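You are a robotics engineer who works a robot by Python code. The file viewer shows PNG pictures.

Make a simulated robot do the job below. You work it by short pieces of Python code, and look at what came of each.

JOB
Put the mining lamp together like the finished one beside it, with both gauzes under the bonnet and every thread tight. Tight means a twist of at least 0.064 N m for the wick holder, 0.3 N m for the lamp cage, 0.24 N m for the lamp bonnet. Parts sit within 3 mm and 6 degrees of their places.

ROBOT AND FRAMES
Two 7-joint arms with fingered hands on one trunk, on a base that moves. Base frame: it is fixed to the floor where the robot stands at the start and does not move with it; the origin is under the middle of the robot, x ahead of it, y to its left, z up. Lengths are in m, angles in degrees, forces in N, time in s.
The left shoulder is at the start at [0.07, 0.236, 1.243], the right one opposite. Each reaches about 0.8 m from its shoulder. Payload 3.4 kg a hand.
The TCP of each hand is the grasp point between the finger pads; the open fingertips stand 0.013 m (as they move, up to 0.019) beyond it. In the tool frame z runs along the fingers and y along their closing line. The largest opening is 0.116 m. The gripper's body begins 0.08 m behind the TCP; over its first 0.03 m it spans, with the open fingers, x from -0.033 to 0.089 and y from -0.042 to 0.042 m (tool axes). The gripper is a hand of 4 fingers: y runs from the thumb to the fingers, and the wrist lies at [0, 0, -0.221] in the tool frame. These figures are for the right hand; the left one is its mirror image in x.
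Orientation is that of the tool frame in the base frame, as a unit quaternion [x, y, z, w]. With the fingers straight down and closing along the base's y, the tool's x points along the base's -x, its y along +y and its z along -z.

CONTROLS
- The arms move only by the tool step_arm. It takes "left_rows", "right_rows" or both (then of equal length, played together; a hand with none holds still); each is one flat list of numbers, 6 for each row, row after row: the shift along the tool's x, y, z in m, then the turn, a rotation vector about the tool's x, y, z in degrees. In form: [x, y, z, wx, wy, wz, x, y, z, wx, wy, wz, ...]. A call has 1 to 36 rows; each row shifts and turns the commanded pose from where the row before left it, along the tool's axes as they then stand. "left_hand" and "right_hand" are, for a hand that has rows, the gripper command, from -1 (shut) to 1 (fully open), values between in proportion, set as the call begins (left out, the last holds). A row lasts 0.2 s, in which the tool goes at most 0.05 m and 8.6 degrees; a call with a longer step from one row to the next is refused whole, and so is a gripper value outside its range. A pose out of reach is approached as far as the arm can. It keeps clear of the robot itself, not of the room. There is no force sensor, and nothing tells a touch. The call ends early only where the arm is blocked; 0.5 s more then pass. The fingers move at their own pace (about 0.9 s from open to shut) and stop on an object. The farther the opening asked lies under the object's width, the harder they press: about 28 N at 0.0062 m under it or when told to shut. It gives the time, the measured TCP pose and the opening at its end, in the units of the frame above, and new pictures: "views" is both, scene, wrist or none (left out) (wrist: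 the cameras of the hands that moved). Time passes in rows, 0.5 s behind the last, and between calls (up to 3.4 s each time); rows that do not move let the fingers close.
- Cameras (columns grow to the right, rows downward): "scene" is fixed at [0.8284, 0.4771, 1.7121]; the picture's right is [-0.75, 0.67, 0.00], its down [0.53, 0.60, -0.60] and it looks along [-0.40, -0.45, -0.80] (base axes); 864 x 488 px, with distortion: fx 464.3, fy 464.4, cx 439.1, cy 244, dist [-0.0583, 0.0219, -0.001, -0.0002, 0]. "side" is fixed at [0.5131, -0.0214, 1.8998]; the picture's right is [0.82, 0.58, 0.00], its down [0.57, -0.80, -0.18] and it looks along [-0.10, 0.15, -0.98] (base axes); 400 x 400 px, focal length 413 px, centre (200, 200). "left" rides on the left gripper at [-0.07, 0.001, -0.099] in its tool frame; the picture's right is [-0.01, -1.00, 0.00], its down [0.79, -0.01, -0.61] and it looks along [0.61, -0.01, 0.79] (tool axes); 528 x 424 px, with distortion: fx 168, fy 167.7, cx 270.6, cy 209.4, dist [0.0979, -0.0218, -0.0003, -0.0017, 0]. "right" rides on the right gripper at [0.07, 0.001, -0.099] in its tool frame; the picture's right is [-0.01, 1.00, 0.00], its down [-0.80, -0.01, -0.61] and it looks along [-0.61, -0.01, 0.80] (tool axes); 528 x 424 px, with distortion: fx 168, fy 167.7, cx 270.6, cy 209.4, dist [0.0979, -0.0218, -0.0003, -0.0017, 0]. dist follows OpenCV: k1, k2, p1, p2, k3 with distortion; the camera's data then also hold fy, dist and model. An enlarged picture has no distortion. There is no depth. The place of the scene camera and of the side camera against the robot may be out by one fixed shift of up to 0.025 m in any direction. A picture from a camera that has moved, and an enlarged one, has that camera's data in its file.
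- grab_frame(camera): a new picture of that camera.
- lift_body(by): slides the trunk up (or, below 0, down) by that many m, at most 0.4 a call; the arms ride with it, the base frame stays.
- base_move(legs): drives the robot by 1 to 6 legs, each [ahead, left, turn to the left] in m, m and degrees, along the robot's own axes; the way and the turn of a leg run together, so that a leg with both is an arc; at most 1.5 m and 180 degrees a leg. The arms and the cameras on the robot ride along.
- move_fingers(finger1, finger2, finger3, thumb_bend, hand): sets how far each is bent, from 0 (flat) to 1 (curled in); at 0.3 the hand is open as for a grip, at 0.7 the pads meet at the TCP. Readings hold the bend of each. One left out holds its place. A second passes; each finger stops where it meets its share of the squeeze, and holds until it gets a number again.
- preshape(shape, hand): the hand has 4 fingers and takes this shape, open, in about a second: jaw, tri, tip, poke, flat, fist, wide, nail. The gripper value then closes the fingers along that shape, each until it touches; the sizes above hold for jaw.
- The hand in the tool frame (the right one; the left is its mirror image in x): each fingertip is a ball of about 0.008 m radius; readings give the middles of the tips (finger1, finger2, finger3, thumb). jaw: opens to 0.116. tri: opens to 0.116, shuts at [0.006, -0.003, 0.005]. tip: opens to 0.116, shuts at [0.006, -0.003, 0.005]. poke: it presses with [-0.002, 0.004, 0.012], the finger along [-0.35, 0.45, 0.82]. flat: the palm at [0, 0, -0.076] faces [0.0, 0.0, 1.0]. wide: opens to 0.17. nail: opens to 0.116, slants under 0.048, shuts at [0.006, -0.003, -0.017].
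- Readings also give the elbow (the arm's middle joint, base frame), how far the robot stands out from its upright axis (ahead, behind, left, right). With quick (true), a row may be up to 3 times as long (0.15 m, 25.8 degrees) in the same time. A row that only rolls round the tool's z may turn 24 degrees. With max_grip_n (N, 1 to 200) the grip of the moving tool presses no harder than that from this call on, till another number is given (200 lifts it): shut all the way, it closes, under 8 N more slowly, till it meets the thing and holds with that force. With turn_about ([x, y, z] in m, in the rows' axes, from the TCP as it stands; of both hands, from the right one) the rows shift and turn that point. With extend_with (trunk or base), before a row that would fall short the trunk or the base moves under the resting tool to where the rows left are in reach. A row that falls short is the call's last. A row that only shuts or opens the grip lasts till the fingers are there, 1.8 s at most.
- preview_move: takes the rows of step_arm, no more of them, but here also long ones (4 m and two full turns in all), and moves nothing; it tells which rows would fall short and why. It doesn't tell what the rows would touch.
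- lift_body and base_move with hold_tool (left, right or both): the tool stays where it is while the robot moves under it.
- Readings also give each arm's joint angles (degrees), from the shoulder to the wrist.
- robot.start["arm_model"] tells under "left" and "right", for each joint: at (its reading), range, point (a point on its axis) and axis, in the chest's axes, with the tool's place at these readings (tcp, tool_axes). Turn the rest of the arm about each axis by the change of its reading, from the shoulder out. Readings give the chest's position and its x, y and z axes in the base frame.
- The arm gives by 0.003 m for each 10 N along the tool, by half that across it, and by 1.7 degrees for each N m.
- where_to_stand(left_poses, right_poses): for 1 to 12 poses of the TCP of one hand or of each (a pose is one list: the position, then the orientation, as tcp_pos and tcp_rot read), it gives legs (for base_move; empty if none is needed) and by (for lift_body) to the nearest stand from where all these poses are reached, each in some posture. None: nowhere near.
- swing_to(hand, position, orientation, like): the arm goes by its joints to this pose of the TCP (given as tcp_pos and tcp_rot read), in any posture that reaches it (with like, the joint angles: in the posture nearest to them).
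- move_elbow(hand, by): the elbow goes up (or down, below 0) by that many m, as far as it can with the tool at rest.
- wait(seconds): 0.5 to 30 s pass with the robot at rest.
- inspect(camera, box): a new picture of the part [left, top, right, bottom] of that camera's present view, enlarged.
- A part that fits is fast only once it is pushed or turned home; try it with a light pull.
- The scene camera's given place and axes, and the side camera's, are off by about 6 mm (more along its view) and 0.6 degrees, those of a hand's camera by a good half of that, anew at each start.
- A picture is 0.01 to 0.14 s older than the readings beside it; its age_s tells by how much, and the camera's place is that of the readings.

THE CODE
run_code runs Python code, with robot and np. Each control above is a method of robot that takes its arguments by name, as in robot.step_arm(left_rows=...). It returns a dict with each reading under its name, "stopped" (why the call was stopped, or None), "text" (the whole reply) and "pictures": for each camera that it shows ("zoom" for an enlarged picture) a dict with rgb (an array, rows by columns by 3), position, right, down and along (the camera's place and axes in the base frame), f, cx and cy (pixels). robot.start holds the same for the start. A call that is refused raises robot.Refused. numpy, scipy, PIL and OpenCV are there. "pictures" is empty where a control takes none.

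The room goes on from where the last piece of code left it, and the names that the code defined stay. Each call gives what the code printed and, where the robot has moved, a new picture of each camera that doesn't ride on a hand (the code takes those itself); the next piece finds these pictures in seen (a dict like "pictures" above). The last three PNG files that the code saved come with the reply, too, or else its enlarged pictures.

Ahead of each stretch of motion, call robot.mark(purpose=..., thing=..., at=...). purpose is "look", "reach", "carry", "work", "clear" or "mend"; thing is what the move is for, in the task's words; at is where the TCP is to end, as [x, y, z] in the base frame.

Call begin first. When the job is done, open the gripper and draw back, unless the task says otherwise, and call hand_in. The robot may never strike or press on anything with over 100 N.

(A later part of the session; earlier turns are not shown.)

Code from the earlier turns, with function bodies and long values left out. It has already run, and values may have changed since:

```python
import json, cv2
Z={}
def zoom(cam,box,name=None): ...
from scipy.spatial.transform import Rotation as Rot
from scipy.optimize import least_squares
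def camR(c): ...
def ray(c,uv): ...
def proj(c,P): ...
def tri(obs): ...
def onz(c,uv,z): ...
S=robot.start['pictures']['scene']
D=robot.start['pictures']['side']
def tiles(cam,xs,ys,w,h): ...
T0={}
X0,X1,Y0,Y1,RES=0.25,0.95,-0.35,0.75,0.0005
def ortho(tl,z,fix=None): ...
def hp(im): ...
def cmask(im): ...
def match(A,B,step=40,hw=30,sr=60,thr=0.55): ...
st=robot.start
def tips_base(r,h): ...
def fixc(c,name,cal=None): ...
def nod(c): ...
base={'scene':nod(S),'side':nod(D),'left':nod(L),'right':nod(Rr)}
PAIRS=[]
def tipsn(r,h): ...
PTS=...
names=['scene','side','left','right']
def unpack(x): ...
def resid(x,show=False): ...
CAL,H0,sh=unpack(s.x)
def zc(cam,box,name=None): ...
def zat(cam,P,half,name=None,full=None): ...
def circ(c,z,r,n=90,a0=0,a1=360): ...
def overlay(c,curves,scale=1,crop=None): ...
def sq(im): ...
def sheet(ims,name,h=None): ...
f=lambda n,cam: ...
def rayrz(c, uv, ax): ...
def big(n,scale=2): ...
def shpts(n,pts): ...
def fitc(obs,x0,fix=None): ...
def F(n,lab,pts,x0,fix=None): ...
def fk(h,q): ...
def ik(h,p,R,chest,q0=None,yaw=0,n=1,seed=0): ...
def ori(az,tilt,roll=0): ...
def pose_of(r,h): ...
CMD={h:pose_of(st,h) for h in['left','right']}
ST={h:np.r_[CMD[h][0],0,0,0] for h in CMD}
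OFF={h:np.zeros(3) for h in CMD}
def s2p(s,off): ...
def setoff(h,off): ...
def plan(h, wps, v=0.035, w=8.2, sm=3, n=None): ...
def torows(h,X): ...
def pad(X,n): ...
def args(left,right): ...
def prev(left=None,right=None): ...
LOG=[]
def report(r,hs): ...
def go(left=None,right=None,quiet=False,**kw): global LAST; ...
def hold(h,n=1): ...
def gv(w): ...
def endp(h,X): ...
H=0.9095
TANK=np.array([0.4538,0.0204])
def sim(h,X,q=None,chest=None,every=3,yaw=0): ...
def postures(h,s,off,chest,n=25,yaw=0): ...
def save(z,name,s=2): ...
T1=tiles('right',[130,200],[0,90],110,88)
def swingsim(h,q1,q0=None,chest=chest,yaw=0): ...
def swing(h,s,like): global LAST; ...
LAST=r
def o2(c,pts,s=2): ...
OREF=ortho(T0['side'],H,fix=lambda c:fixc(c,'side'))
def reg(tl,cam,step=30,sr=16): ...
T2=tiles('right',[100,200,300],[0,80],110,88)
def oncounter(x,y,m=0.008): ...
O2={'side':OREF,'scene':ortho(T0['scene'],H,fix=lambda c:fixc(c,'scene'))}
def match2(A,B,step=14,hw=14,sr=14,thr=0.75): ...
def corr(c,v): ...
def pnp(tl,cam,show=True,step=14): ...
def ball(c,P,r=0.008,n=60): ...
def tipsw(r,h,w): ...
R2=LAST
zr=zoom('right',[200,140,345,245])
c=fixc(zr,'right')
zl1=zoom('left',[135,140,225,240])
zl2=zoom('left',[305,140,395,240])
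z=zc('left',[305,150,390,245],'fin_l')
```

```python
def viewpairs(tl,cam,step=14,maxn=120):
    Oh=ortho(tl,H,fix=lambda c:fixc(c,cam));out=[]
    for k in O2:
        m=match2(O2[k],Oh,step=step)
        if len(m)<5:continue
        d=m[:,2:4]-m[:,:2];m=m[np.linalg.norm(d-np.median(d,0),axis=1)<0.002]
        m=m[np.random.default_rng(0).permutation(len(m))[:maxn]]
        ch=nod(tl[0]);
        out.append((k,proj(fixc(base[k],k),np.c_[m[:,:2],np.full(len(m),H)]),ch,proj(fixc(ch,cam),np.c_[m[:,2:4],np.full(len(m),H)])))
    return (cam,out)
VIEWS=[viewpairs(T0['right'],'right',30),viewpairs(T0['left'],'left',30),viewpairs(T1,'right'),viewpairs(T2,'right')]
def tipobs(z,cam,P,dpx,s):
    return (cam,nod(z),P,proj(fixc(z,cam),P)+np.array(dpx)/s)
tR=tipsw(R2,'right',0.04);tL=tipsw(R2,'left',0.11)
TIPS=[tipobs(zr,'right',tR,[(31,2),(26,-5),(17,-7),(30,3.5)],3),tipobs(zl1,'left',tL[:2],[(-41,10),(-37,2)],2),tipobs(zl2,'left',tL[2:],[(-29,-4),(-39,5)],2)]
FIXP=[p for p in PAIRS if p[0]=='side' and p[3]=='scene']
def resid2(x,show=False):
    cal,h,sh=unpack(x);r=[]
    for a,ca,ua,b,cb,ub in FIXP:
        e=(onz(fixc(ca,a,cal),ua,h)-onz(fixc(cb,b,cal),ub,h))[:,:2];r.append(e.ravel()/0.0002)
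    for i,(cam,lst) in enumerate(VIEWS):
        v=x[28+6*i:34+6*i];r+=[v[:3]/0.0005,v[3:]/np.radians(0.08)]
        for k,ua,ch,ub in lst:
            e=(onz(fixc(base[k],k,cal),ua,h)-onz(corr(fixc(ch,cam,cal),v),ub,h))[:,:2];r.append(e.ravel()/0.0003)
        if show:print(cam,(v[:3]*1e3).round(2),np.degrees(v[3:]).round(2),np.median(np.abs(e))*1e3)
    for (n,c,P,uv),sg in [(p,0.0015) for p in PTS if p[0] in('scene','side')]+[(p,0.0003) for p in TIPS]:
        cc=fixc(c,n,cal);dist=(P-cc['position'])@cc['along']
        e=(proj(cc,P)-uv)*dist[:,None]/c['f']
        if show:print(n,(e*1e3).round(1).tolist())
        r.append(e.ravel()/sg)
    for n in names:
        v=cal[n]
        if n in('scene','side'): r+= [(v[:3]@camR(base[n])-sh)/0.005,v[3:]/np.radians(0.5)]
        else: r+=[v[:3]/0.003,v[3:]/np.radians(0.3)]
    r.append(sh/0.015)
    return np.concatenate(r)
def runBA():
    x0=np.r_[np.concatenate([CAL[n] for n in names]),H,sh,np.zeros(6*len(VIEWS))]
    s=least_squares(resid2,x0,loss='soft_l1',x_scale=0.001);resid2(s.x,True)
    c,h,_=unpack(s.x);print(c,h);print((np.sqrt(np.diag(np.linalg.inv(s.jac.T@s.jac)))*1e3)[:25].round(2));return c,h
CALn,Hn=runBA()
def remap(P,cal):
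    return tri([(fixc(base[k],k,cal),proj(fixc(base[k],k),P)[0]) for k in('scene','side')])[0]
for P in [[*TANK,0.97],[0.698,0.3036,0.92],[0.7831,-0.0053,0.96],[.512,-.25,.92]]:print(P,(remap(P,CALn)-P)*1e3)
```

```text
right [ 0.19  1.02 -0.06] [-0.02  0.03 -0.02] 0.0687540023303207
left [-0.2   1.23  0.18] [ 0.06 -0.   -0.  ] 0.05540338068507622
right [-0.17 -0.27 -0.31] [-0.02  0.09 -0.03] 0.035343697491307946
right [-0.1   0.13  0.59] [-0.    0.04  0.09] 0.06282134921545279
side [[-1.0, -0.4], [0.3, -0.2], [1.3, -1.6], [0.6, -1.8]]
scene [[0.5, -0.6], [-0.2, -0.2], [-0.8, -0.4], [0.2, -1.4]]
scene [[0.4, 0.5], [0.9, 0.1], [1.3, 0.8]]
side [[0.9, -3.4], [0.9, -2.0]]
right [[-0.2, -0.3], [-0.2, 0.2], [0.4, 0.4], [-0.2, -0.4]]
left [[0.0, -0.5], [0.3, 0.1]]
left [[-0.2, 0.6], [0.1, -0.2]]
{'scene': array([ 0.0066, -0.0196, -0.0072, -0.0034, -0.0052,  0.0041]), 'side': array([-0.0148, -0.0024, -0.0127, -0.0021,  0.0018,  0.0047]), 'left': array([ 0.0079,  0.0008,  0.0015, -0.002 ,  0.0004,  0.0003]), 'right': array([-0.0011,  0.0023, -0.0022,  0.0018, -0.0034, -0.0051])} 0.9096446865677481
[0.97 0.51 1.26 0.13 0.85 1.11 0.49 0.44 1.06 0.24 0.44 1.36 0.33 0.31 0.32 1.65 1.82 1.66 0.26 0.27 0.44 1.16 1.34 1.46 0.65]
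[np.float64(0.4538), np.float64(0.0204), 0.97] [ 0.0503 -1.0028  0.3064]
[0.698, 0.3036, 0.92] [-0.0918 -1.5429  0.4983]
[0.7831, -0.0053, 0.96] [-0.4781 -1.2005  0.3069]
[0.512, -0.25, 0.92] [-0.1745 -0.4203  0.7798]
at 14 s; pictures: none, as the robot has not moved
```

```python
raw=lambda z,cam,cal:None
CALo=CAL;CAL=CALn;H=Hn
FULL={'scene':fixc(S,'scene'),'side':fixc(D,'side')}
O2={k:ortho(T0[k],H,fix=lambda c:fixc(c,k)) for k in('side','scene')}
def pnp(tl,cam,show=True,step=14):
    Oh=ortho(tl,H,fix=lambda c:fixc(c,cam));m=np.vstack([match2(O2[k],Oh,step=step) for k in O2])
    c=nod(fixc(tl[0],cam));uv=proj(c,np.c_[m[:,2:4],np.full(len(m),H)])
    def rs(v): return np.r_[((onz(corr(c,v),uv,H)[:,:2]-m[:,:2])/0.0003).ravel(),v[:3]/0.001,v[3:]/0.002]
    s=least_squares(rs,np.zeros(6),loss='soft_l1',x_scale=1e-3)
    if show:print('pnp',len(m),'dp mm',(s.x[:3]*1e3).round(2),'dr deg',np.degrees(s.x[3:]).round(2),'med res',(np.median(np.abs(s.fun[:-6]))*0.3).round(2))
    return s.x
def truepose(r,h,v,c):
    p,R=pose_of(r,h);Q=Rot.from_rotvec(v[3:]).as_matrix();cp=np.array(c['position'])
    return cp+v[:3]+Q@(p-cp),Q@R
v2=pnp(T2,'right')
a=corr(zc('right',[260,90,348,161]),v2);b=zat('scene',(0.513,-0.25,0.92),0.025)
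def refit(c,cam,v=None):
    # re-express a picture that was corrected with the old calibration
    d=fixc(fixc(c,cam,{cam:-CALo[cam]}),cam)
    return corr(d,v) if v is not None else d
a=refit(Z['w3r'],'right',v2);b=refit(Z['w3s'],'scene')
top=o2(a,[(565,183),(688,255),(721,340),(712,450),(440,613),(357,563),(306,460),(318,352),(375,255),(478,190)])+o2(b,[(819,513),(940,495),(885,548),(915,461)])
t=fitc(top,[.513,-.25,.92,.012]);print(t)
bot=o2(a,[(535,136),(455,141),(358,200),(303,300),(295,385)])+o2(b,[(885,581),(948,535),(840,570)])
print(fitc(bot,[.513,-.25,.91,t[0][3]],fix=[3]))
print(tri(o2(a,[(573,542)])+o2(b,[(861,434)])))
pt,Rt=truepose(R2,'right',v2,a);print('true ref',pt+Rt@OFF['right'],'cmd',ST['right'],Rot.from_matrix(Rt@CMD['right'][1].T).as_rotvec(degrees=True))
for k,d in [('TANK',(0.4538,0.0204)),('WASH',(0.698,0.3036)),('GLASS',(0.7831,-0.0053)),('CAGE',(0.527,0.2122)),('INNER',(0.419,0.1434)),('OUTER',(0.4652,0.3593)),('BON',(0.5988,0.0825)),('FIN',(0.7215,0.1763))]:
    P=np.r_[d,0.96];globals()[k]=tri([(fixc(base[c],c),proj(fixc(base[c],c,CALo),P)[0]) for c in('scene','side')])[0][:2];print(k,globals()[k])
```

```text
pnp 212 dp mm [-0.02  0.12  0.56] dr deg [-0.    0.07  0.08] med res 0.06
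(array([ 0.5124, -0.2477,  0.9194,  0.0122]), 0.43)
(array([ 0.5129, -0.2475,  0.91  ,  0.0122]), 0.19)
(array([ 0.5122, -0.248 ,  0.9391]), array([0.0002, 0.0002]))
true ref [ 0.4923 -0.2251  0.9459] cmd [  0.4951  -0.2222   0.945  180.       4.7      0.    ] [-0.3511 -0.0415 -0.0161]
TANK [0.4539 0.0194]
WASH [0.6979 0.3021]
GLASS [ 0.7826 -0.0065]
CAGE [0.5271 0.2109]
INNER [0.4192 0.1422]
OUTER [0.4655 0.3578]
BON [0.5987 0.0813]
FIN [0.7213 0.1749]
at 14 s; pictures: 128_zoom.png, 129_zoom.png
```

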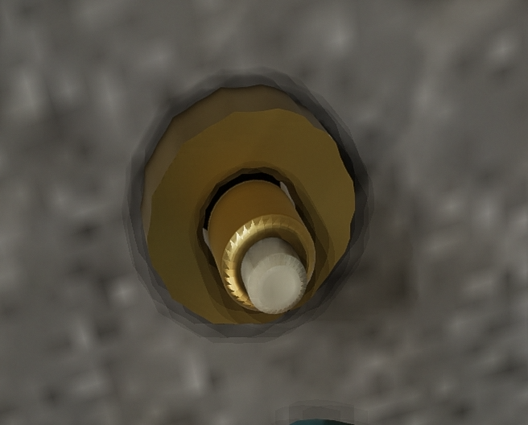

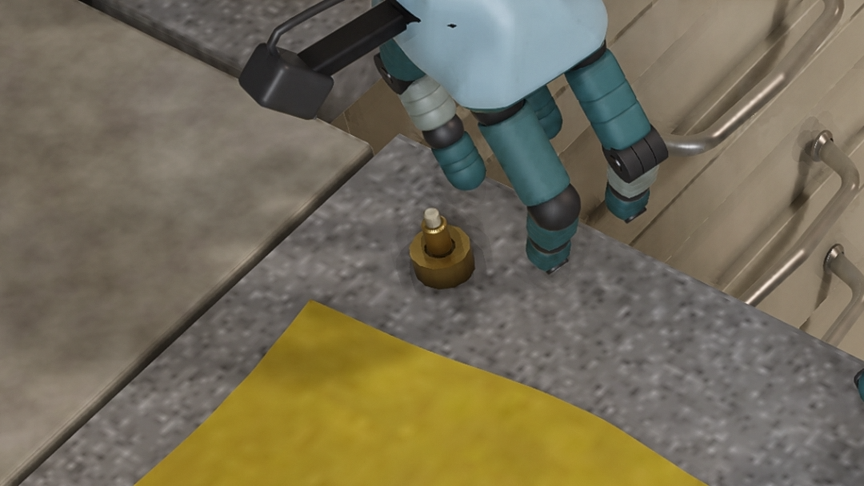

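```python
WICK=np.array([0.5125,-0.2477])
for c,uv in top[:10]:
    d=onz(c,uv,0.9194)[0,:2]-WICK;print(round(np.degrees(np.arctan2(d[1],d[0])),1),round(np.linalg.norm(d)*1e3,1),end=' | ')
print()
cl1,cl2=fixc(zl1,'left'),fixc(zl2,'left')
e=o2(cl1,[(562,140),(647,590)])+o2(cl2,[(1415-1056,130),(1352-1056,570)])
for c,uv in e: print(rayrz(c,uv,TANK))
print('edge z',[ (lambda d,p:(p+d*(0.373-p[:2]@[0.955,0.296])/(d[:2]@[0.955,0.296])))(ray(c,uv)[0],c['position']) for c,uv in o2(cl1,[(300,24)])+o2(cl2,[(700,112)])])
z=zat('side',(*TANK,0.96),0.085,'tank_d2');save(overlay(z,[ball(z,P) for P in tipsw(R2,'left',0.11)]+[circ(TANK,0.972,0.036)],2.5),'a',1)
```

```text
-7.4 12.0 | -47.5 12.1 | -72.2 12.2 | -101.0 12.4 | 164.4 12.4 | 135.0 12.3 | 101.9 12.4 | 73.6 12.2 | 45.9 12.1 | 15.5 12.1 | 
[[0.0424 0.9199]]
[[0.0426 0.9519]]
[[0.043  0.9192]]
[[0.043  0.9519]]
edge z [array([ 0.3912, -0.002 ,  0.9099]), array([0.3745, 0.052 , 0.9097])]
at 14 s; pictures: a.png
```

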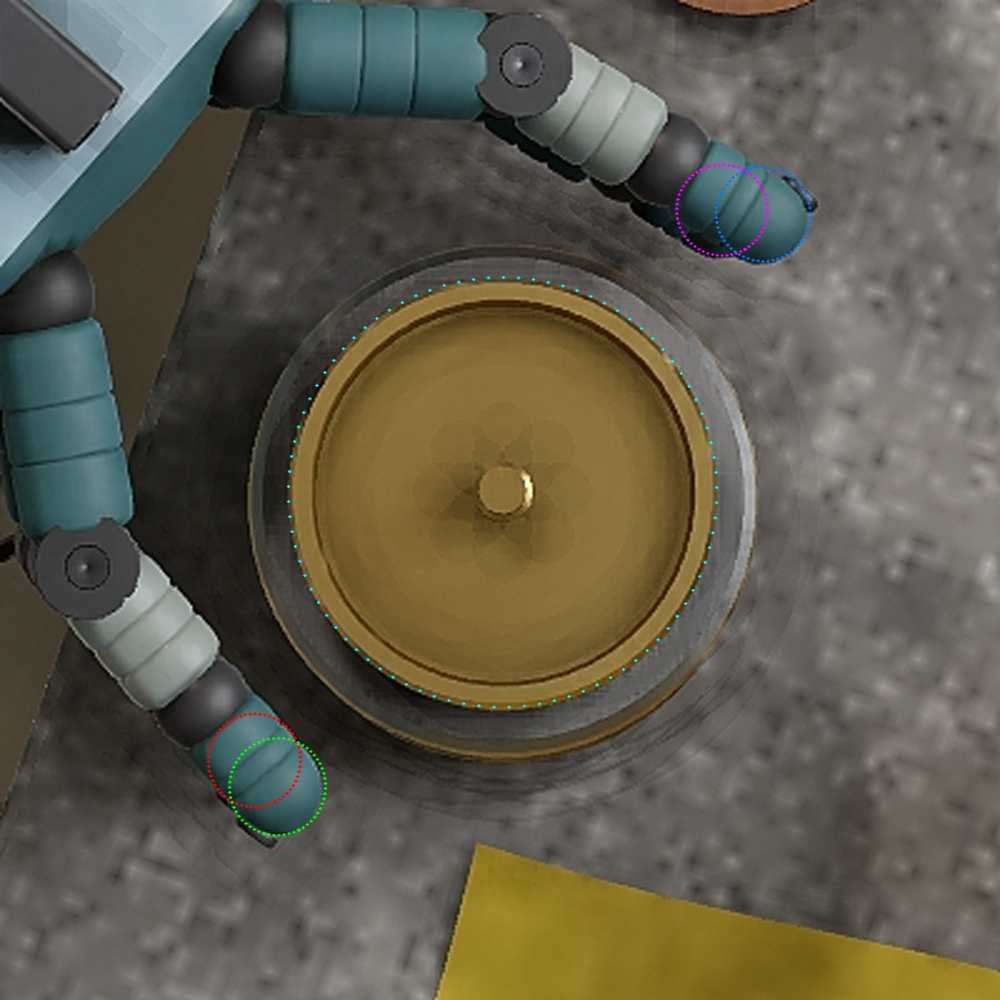

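```python
def sync(h,p,R=None):
    R=CMD[h][1] if R is None else R
    CMD[h]=(np.array(p),R);ST[h][:3]=p+R@OFF[h]
sync('right',pt,Rt);sync('left',*pose_of(R2,'left'))
XR=plan('right',[[0.500,-0.243,0.9459,180,4.7,0],[0.512,-0.2475,0.938,180,4.7,0],([*WICK,0.9195,180,4.7,0],0.008)],v=0.012)
XL=plan('left',[([TANK[0],TANK[1]+0.0002,0.9388,-5,78,180],0.004)])
robot.mark(purpose='reach',thing='wick holder (right hand), lamp tank (left hand)',at=endp('right',XR))
r=go(XL,XR)
T3=tiles('right',[130,220,310],[20,100],90,72);v3=pnp(T3,'right')
a=corr(zat('right',(*WICK,0.92),0.03),v3);pt,Rt=truepose(r,'right',v3,fixc(T3[0],'right'));print('true ref',pt+Rt@OFF['right'],Rot.from_matrix(Rt@CMD['right'][1].T).as_rotvec(degrees=True))
save(overlay(a,[circ(WICK,0.9096,0.0122),circ(WICK,0.9194,0.0122),circ(WICK,0.939,0.003,20)],2),'a',1)
z=zat('scene',(*WICK,0.92),0.025);save(z,'b')
```

```text
left tcp [0.4491 0.019  0.9403] err mm [ 0.1 -1.   0.5] rot err [-0.14  0.53 -0.44] w 0.1092
   q [46.4, 27.0, -103.4, 114.8, -37.8, -89.8, 10.2] elbow [0.2531, 0.3329, 1.059] tips [[-0.0192, 0.0636, 0.0037], [0.0198, 0.0638, 0.0044], [0.0187, -0.0635, 0.0057], [-0.0188, -0.0631, 0.005]]
right tcp [ 0.4948 -0.2458  0.9257] err mm [ 0.8  1.9 -0.3] rot err [ 0.22  0.   -0.12] w 0.0401
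   q [99.4, 44.9, -119.8, 89.5, -79.0, 70.3, -49.9] elbow [0.2793, -0.4136, 1.264] tips [[0.0194, 0.028, 0.0051], [-0.0192, 0.0281, 0.0054], [-0.0178, -0.0279, 0.0053], [0.0187, -0.0273, 0.0049]]
t 15.6 stopped None chest [0.0018, -0.0001, 1.2432]
pnp 57 dp mm [ 0.48 -1.    0.92] dr deg [-0.04  0.01 -0.08] med res 0.09
true ref [ 0.5138 -0.2468  0.9201] [ 0.1833  0.0075 -0.2021]
at 16 s; pictures: scene, side, a.png, b.png
```

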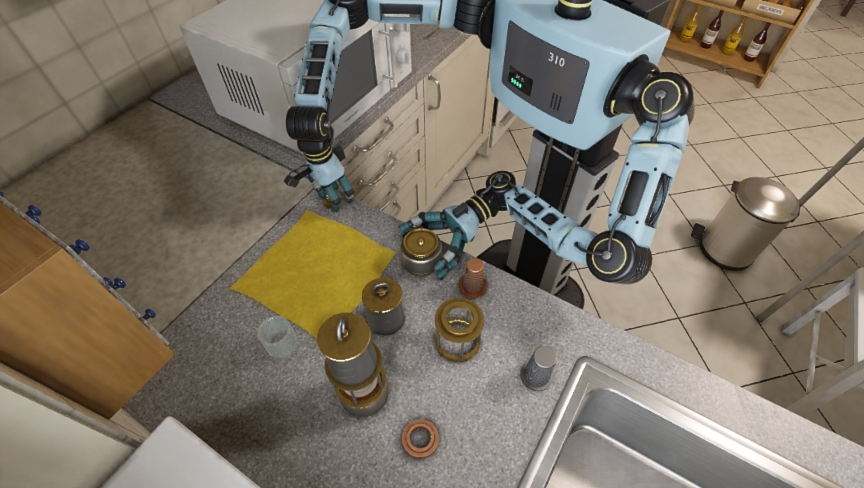

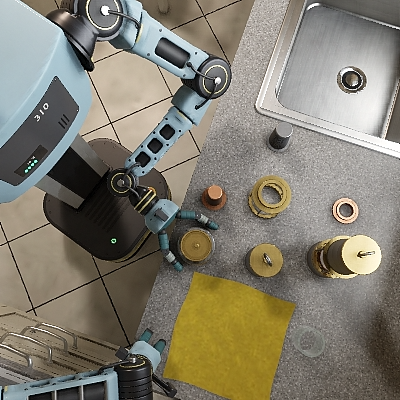

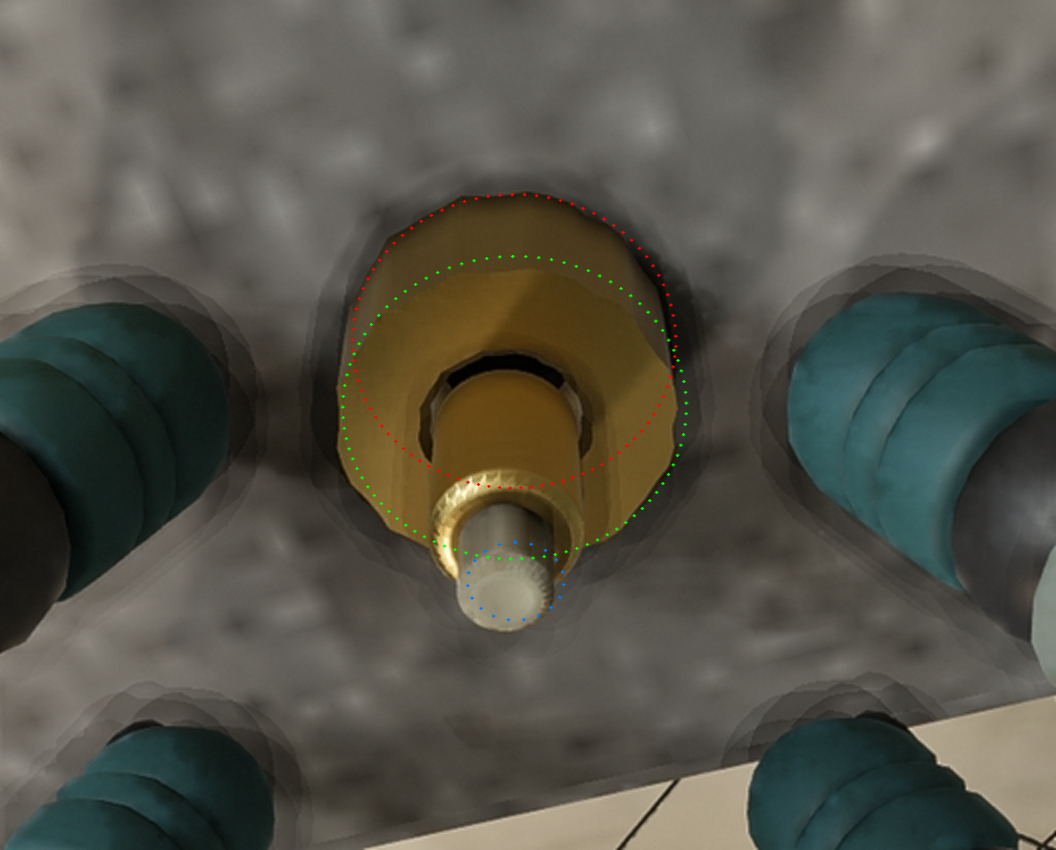

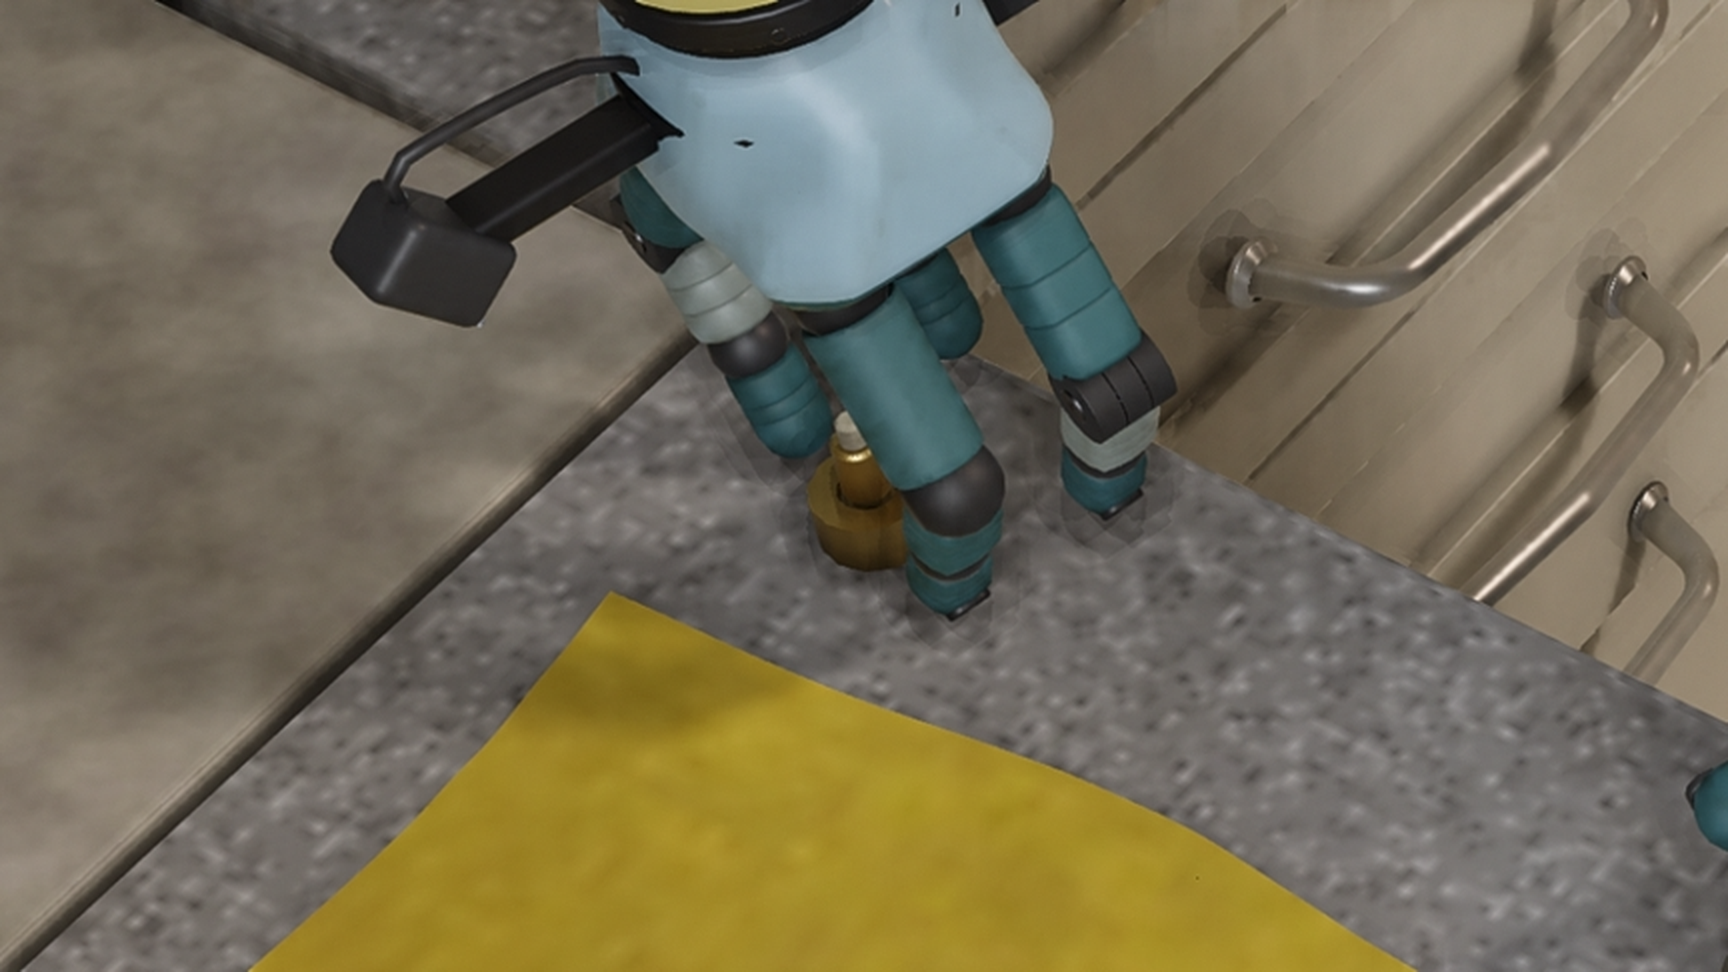

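```python
X=hold('right',2);X[:,:3]+=np.array([[-0.0007,-0.0002,-0.0013],[-0.0012,-0.0003,-0.0023]])
robot.mark(purpose='reach',thing='wick holder (right hand), lamp tank (left hand)',at=endp('right',X))
r=go(hold('left',2),X,left_hand=-1)
def handfix(h,boxes=None):
    T=tiles(h,[130,220,310],[20,100],90,72) if boxes is None else [zoom(h,b) for b in boxes]
    v=pnp(T,h);pt,Rt=truepose(LAST,h,v,fixc(T[0],h))
    print(h,'true ref',pt+Rt@OFF[h],'cmd',ST[h],'rot',Rot.from_matrix(Rt@CMD[h][1].T).as_rotvec(degrees=True).round(2));return v,pt,Rt
v3,pt,Rt=handfix('right')
a=corr(zat('right',(*WICK,0.92),0.03),v3)
save(overlay(a,[circ(WICK,0.9096,0.0122),circ(WICK,0.9198,0.0122),circ(WICK,0.939,0.003,20)],2),'a',1)
z=zat('side',(*TANK,0.96),0.07,'tank_d3');z2=zat('scene',(*TANK,0.95),0.06,'tank_s3')
sheet([overlay(z,[circ(TANK,0.972,0.036),circ(TANK,0.977,0.0048,20)],2),sq(overlay(z2,[circ(TANK,0.972,0.036),circ(TANK,0.977,0.0048,20)],2))],'b')
print(r['left_bend'])
```

```text
left tcp [0.4493 0.0193 0.9403] err mm [ 0.3 -0.7  0.5] rot err [-0.14  0.53 -0.44] w 0.0854
   q [46.4, 27.0, -103.3, 114.8, -37.7, -89.8, 10.2] elbow [0.2506, 0.3363, 1.0611] tips [[-0.0189, 0.0509, 0.005], [0.0193, 0.0508, 0.0046], [0.0195, -0.0502, 0.0054], [-0.0195, -0.0511, 0.0051]]
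right tcp [ 0.4946 -0.2455  0.9253] err mm [1.8 2.5 1.6] rot err [ 0.34 -0.23 -0.01] w 0.0402
   q [99.4, 45.0, -119.9, 89.8, -79.4, 70.1, -49.6] elbow [0.28, -0.4119, 1.2657] tips [[0.0185, 0.0278, 0.0046], [-0.0192, 0.0281, 0.0054], [-0.0178, -0.0279, 0.0053], [0.0187, -0.0273, 0.0049]]
t 16.6 stopped None chest [0.0018, 0.0001, 1.2432]
pnp 57 dp mm [ 0.4  -0.04 -0.15] dr deg [-0.03  0.   -0.09] med res 0.09
right true ref [ 0.5136 -0.2455  0.9187] cmd [  0.5113  -0.248    0.9172 180.       4.7      0.    ] rot [ 0.31 -0.23 -0.1 ]
[0.41, 0.41, 0.4, 0.41]
at 17 s; pictures: scene, side, a.png, b.png
```

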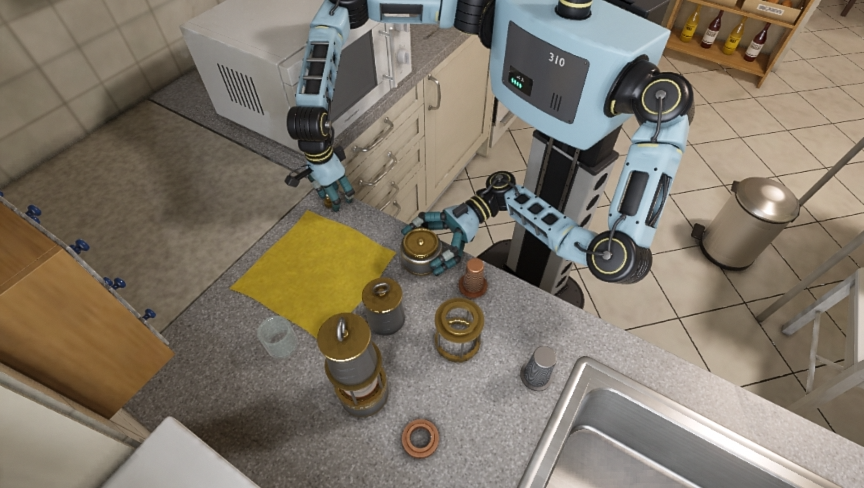

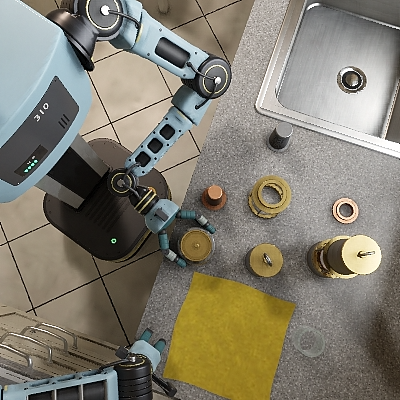

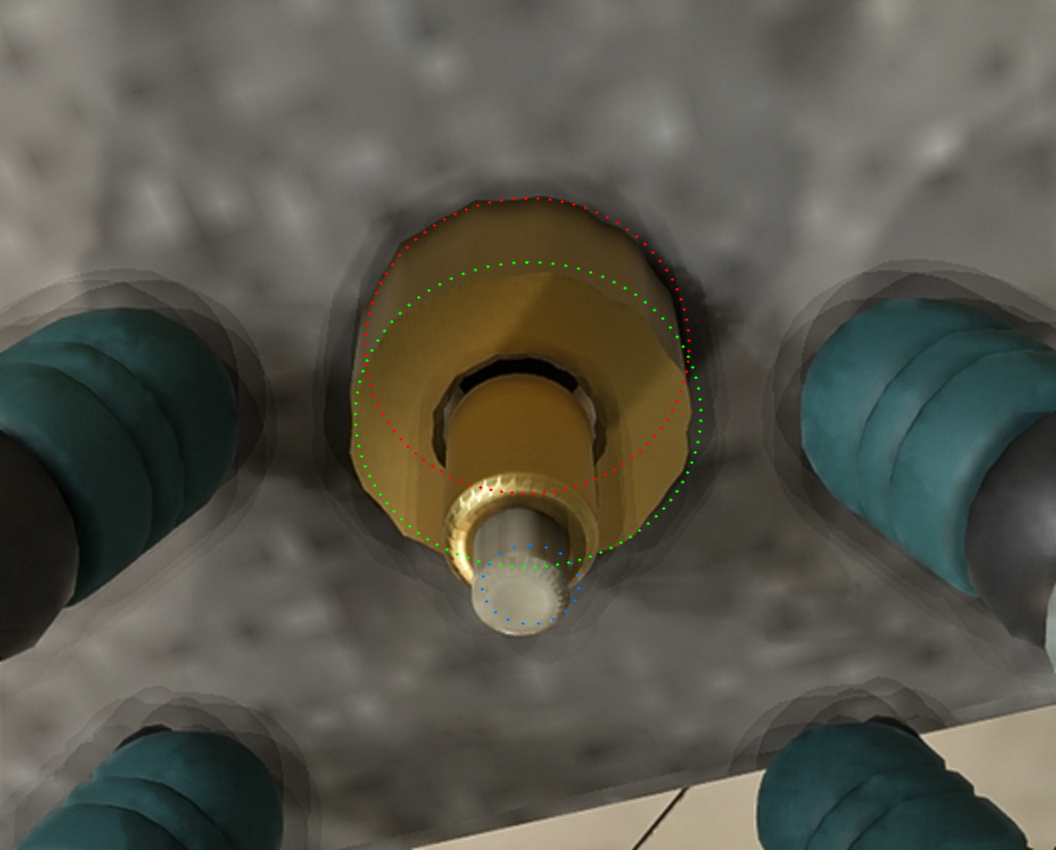

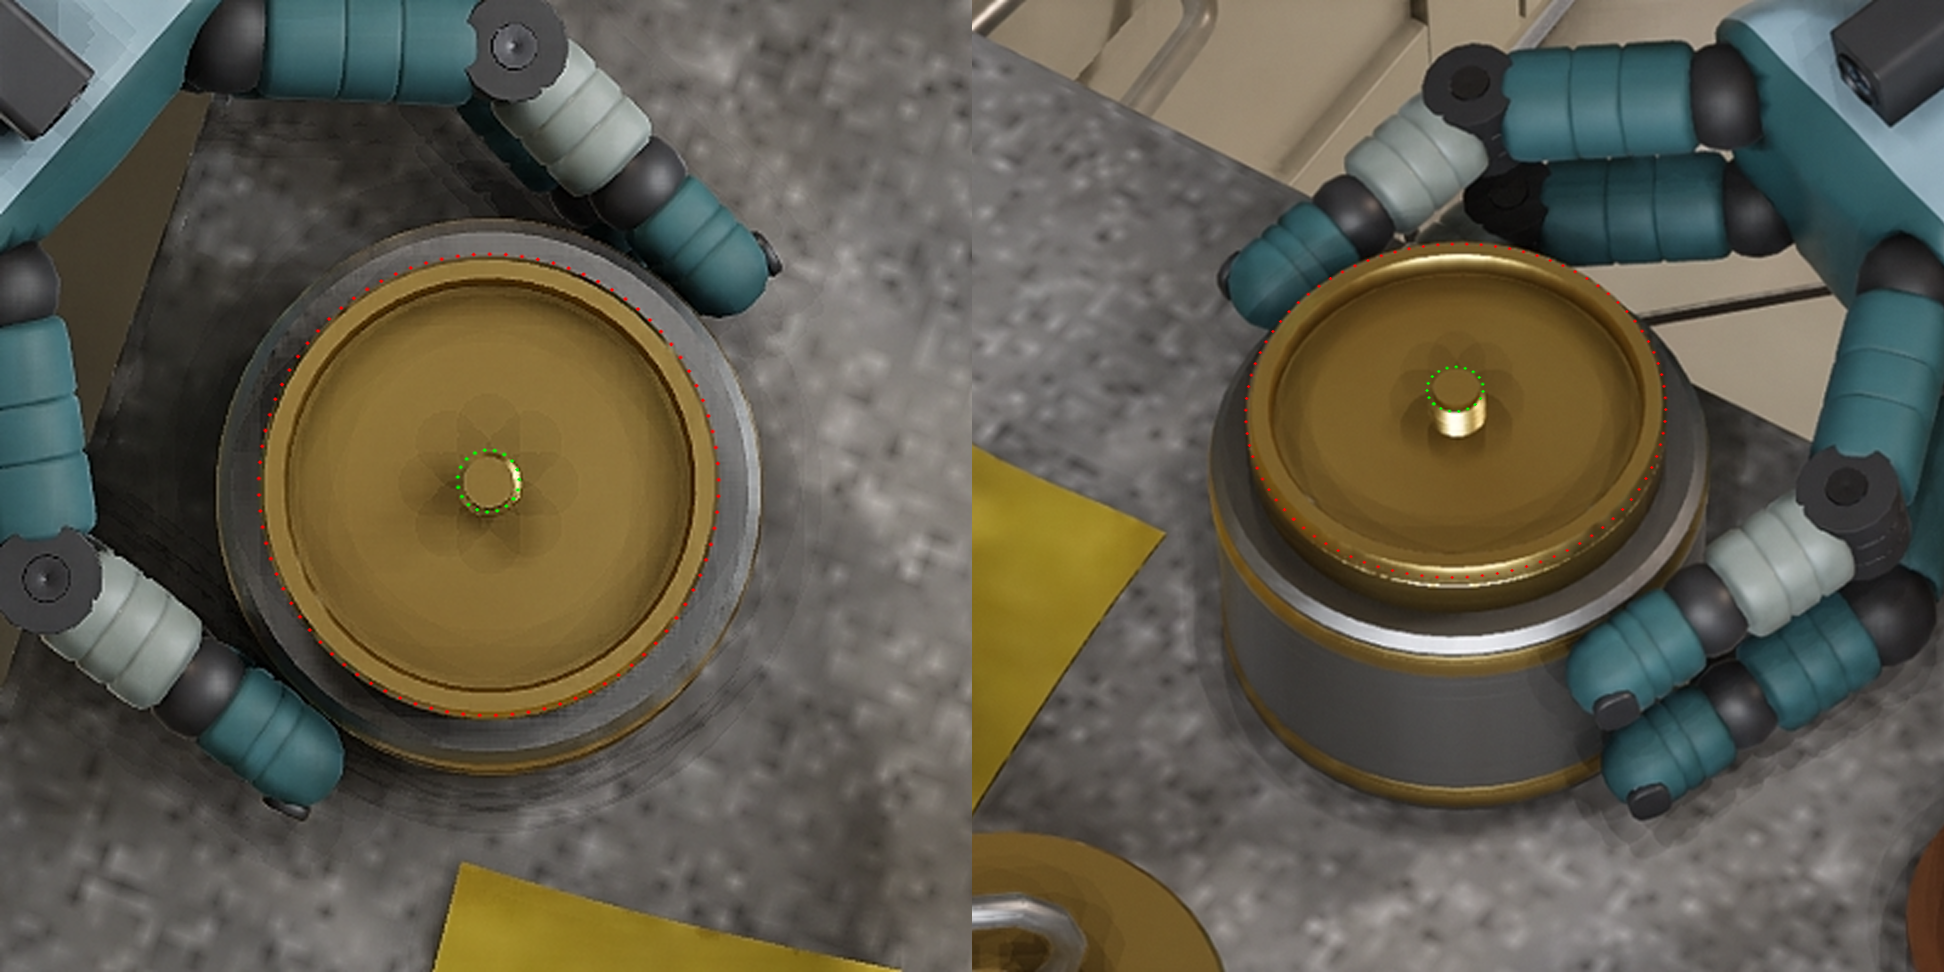

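```python
def mount(r,h,c):
    p,R=pose_of(r,h);return R.T@(c['position']-p),camR(c)@R
rs_={'right':[(st,T0['right'][0]),(LOG[0][0],Z['r1']),(LOG[0][0],T1[0]),(R2,T2[0]),(R2,zr),(LOG[2][0],T3[0]),(LAST,zoom('right',[200,140,345,245]))],
 'left':[(st,T0['left'][0]),(R2,zl1),(LAST,zoom('left',[135,140,225,240]))]}
for h in rs_:
    for r,c in rs_[h]:
        p,R=mount(r,h,c);print(h,r['time'],p*1e3,R[0],R[2],c['position'],c['age_s'])
g=robot.grab_frame(camera='right');print(g.keys())
```

```text
right 0.0 [ 70.9     -0.5032 -98.4012] [-0.0094  1.      0.001 ] [-0.6064 -0.0065  0.7952] [ 0.2726 -0.0618  1.3342] 0.043
right 4.5 [ 69.9526   1.9747 -99.2443] [-0.0057  1.      0.0011] [-0.6053 -0.0043  0.796 ] [ 0.4729 -0.2432  1.2144] 0.034
right 4.5 [ 69.9526   1.9747 -99.2443] [-0.0057  1.      0.0011] [-0.6053 -0.0043  0.796 ] [ 0.4729 -0.2432  1.2144] 0.034
right 13.7 [ 70.3732   1.3237 -98.2342] [-0.0104  0.9999  0.002 ] [-0.6069 -0.0079  0.7947] [ 0.5519 -0.226   1.0441] 0.043
right 13.7 [ 70.3732   1.3237 -98.2342] [-0.0104  0.9999  0.002 ] [-0.6069 -0.0079  0.7947] [ 0.5519 -0.226   1.0441] 0.043
right 15.6 [ 69.9444   1.6737 -97.5672] [-0.0081  1.      0.0038] [-0.6074 -0.008   0.7944] [ 0.5725 -0.248   1.0172] 0.046
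right 16.6 [ 69.8139   2.3241 -98.7589] [-0.0092  1.     -0.    ] [-0.6067 -0.0055  0.7949] [ 0.5719 -0.2484  1.0183] 0.048
left 0.0 [-70.8953  -1.6    -97.5584] [-0.0094 -1.     -0.0012] [ 0.6096 -0.0067  0.7927] [0.4748 0.2496 1.3641] 0.045
left 13.7 [-70.2205   2.0036 -98.02  ] [-0.0108 -0.9999  0.0015] [ 0.6062 -0.0053  0.7953] [0.3382 0.0288 0.9045] 0.044
left 16.6 [-71.3027   1.2351 -97.4346] [-0.0103 -0.9999 -0.0008] [ 0.6081 -0.0068  0.7938] [0.3391 0.0284 0.8918] 0.016
dict_keys(['stopped', 'text', 'taken', 'pictures'])
at 17 s; pictures: 154_zoom.png, 155_zoom.png
```

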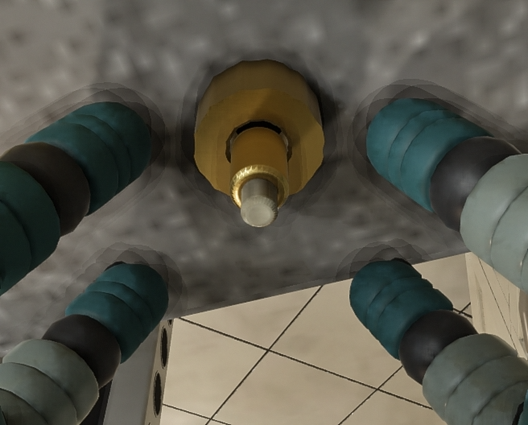

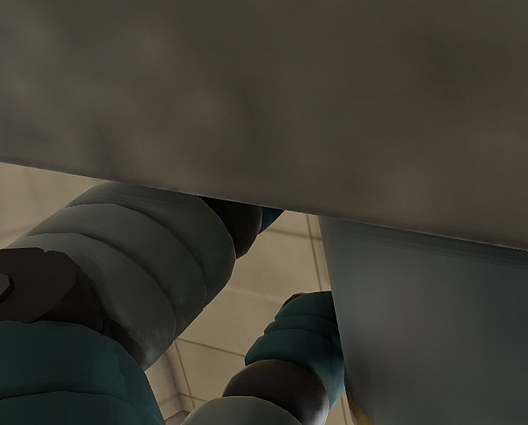

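```python
MOUNT={'right':mount(R2,'right',fixc(zr,'right')),'left':mount(R2,'left',fixc(zl1,'left'))}
def toolof(c,h):
    t,Q=MOUNT[h];R=camR(c).T@Q;return c['position']-R@t,R
def intool(c,h):
    # the same picture with its camera given in the tool frame
    t,Q=MOUNT[h];d=dict(c);d['position']=t.copy();d['right'],d['down'],d['along']=Q;return d
def handfix(h,boxes=None):
    T=tiles(h,[130,220,310],[20,100],90,72) if boxes is None else [zoom(h,b) for b in boxes]
    v=pnp(T,h);pt,Rt=toolof(corr(fixc(T[0],h),v),h)
    print(h,'true ref',pt+Rt@OFF[h],'cmd',ST[h],'rot',Rot.from_matrix(Rt@CMD[h][1].T).as_rotvec(degrees=True).round(2));return v,pt,Rt
v=pnp(T3,'right');p_,R_=toolof(corr(fixc(T3[0],'right'),v),'right');print('before',p_+R_@OFF['right'])
v3,pt,Rt=handfix('right')
print(fitc(o2(a,[(352,450),(357,385),(410,305),(480,277),(545,272),(625,305),(685,378),(690,455),(660,512),(405,535),(372,497)]),[*WICK,0.92,0.0121],fix=[3]))
print(fitc(o2(a,[(476,201),(540,197),(615,222),(672,275),(400,247),(368,312)]),[*WICK,H,0.0121],fix=[2,3]))
save(overlay(a,[ball(a,pt+Rt@np.array([0.019,s*0.028,0.005])) for s in(1,-1)],2),'a',1)
```

```text
pnp 57 dp mm [ 0.48 -1.    0.92] dr deg [-0.04  0.01 -0.08] med res 0.09
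before [ 0.5133 -0.2471  0.9195]
pnp 56 dp mm [ 0.4  -0.09 -0.12] dr deg [-0.02  0.   -0.08] med res 0.1
right true ref [ 0.5131 -0.2468  0.9193] cmd [  0.5113  -0.248    0.9172 180.       4.7      0.    ] rot [ 0.21 -0.24 -0.01]
(array([ 0.5122, -0.2472,  0.9205,  0.0121]), 0.18)
(array([ 0.5128, -0.2476,  0.9096,  0.0121]), 0.2)
at 17 s; pictures: a.png
```

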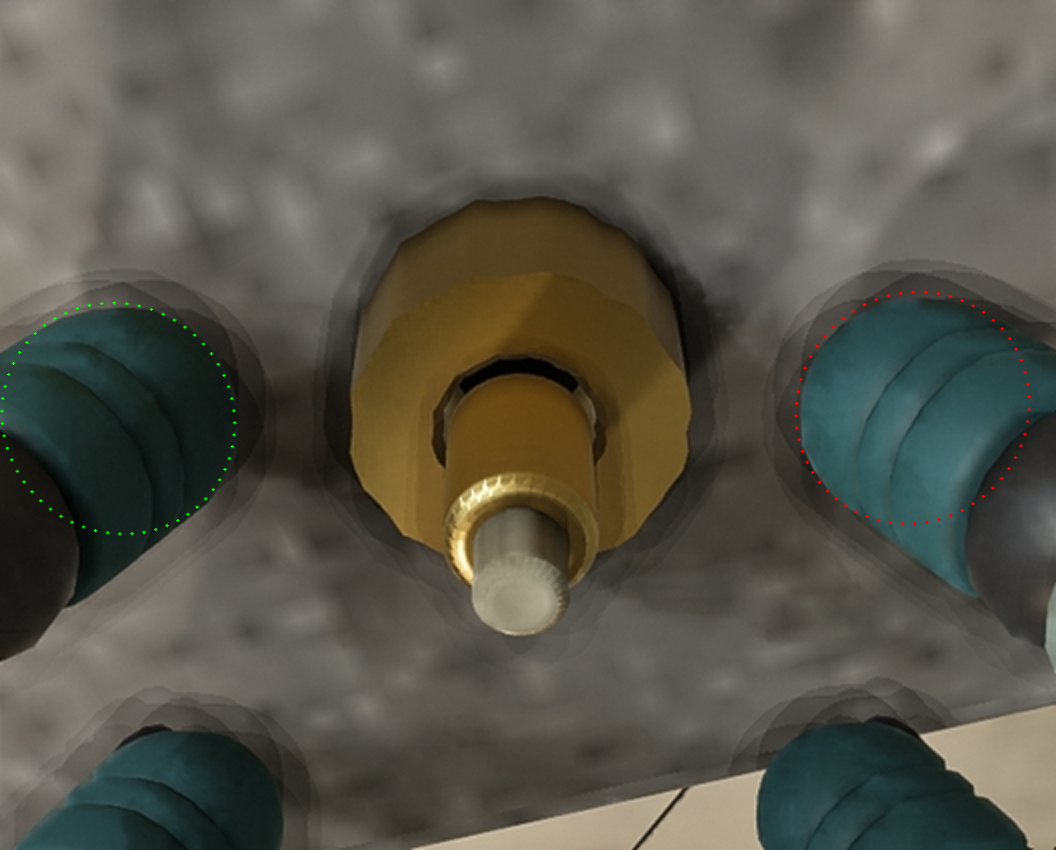

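```python
X=hold('right',3);X[:,2]+=0.001
robot.mark(purpose='reach',thing='wick holder',at=endp('right',X))
r=go(right=X,right_hand=gv(0.014),max_grip_n=16);print(r['right_bend'])
v3,pt,Rt=handfix('right')
a=corr(zat('right',(*WICK,0.92),0.03),v3)
save(overlay(a,[circ(WICK,0.9096,0.0122),circ(WICK,0.9205,0.0122),circ(WICK,0.940,0.003,20)],2),'a',1)
z=zat('scene',(*WICK,0.92),0.025);save(z,'b')
```

```text
right tcp [ 0.4943 -0.2468  0.9246] err mm [ 1.5  1.2 -0.1] rot err [ 0.33 -0.23 -0.24] w 0.0175
   q [99.4, 45.1, -119.9, 89.8, -79.4, 70.1, -49.5] elbow [0.28, -0.4119, 1.2657] tips [[0.0188, 0.019, 0.005], [-0.019, 0.006, 0.0004], [-0.0191, -0.0058, -0.0001], [0.0192, -0.0142, 0.0034]]
t 17.9 stopped None chest [0.0017, 0.0003, 1.2432]
[0.63, 0.72, 0.72, 0.64]
pnp 60 dp mm [ 0.3  -0.21 -0.31] dr deg [ 0.   -0.01 -0.1 ] med res 0.07
right true ref [ 0.5126 -0.2472  0.9189] cmd [  0.5113  -0.248    0.9182 180.       4.7      0.    ] rot [ 0.22 -0.19 -0.14]
at 18 s; pictures: scene, side, a.png, b.png
```

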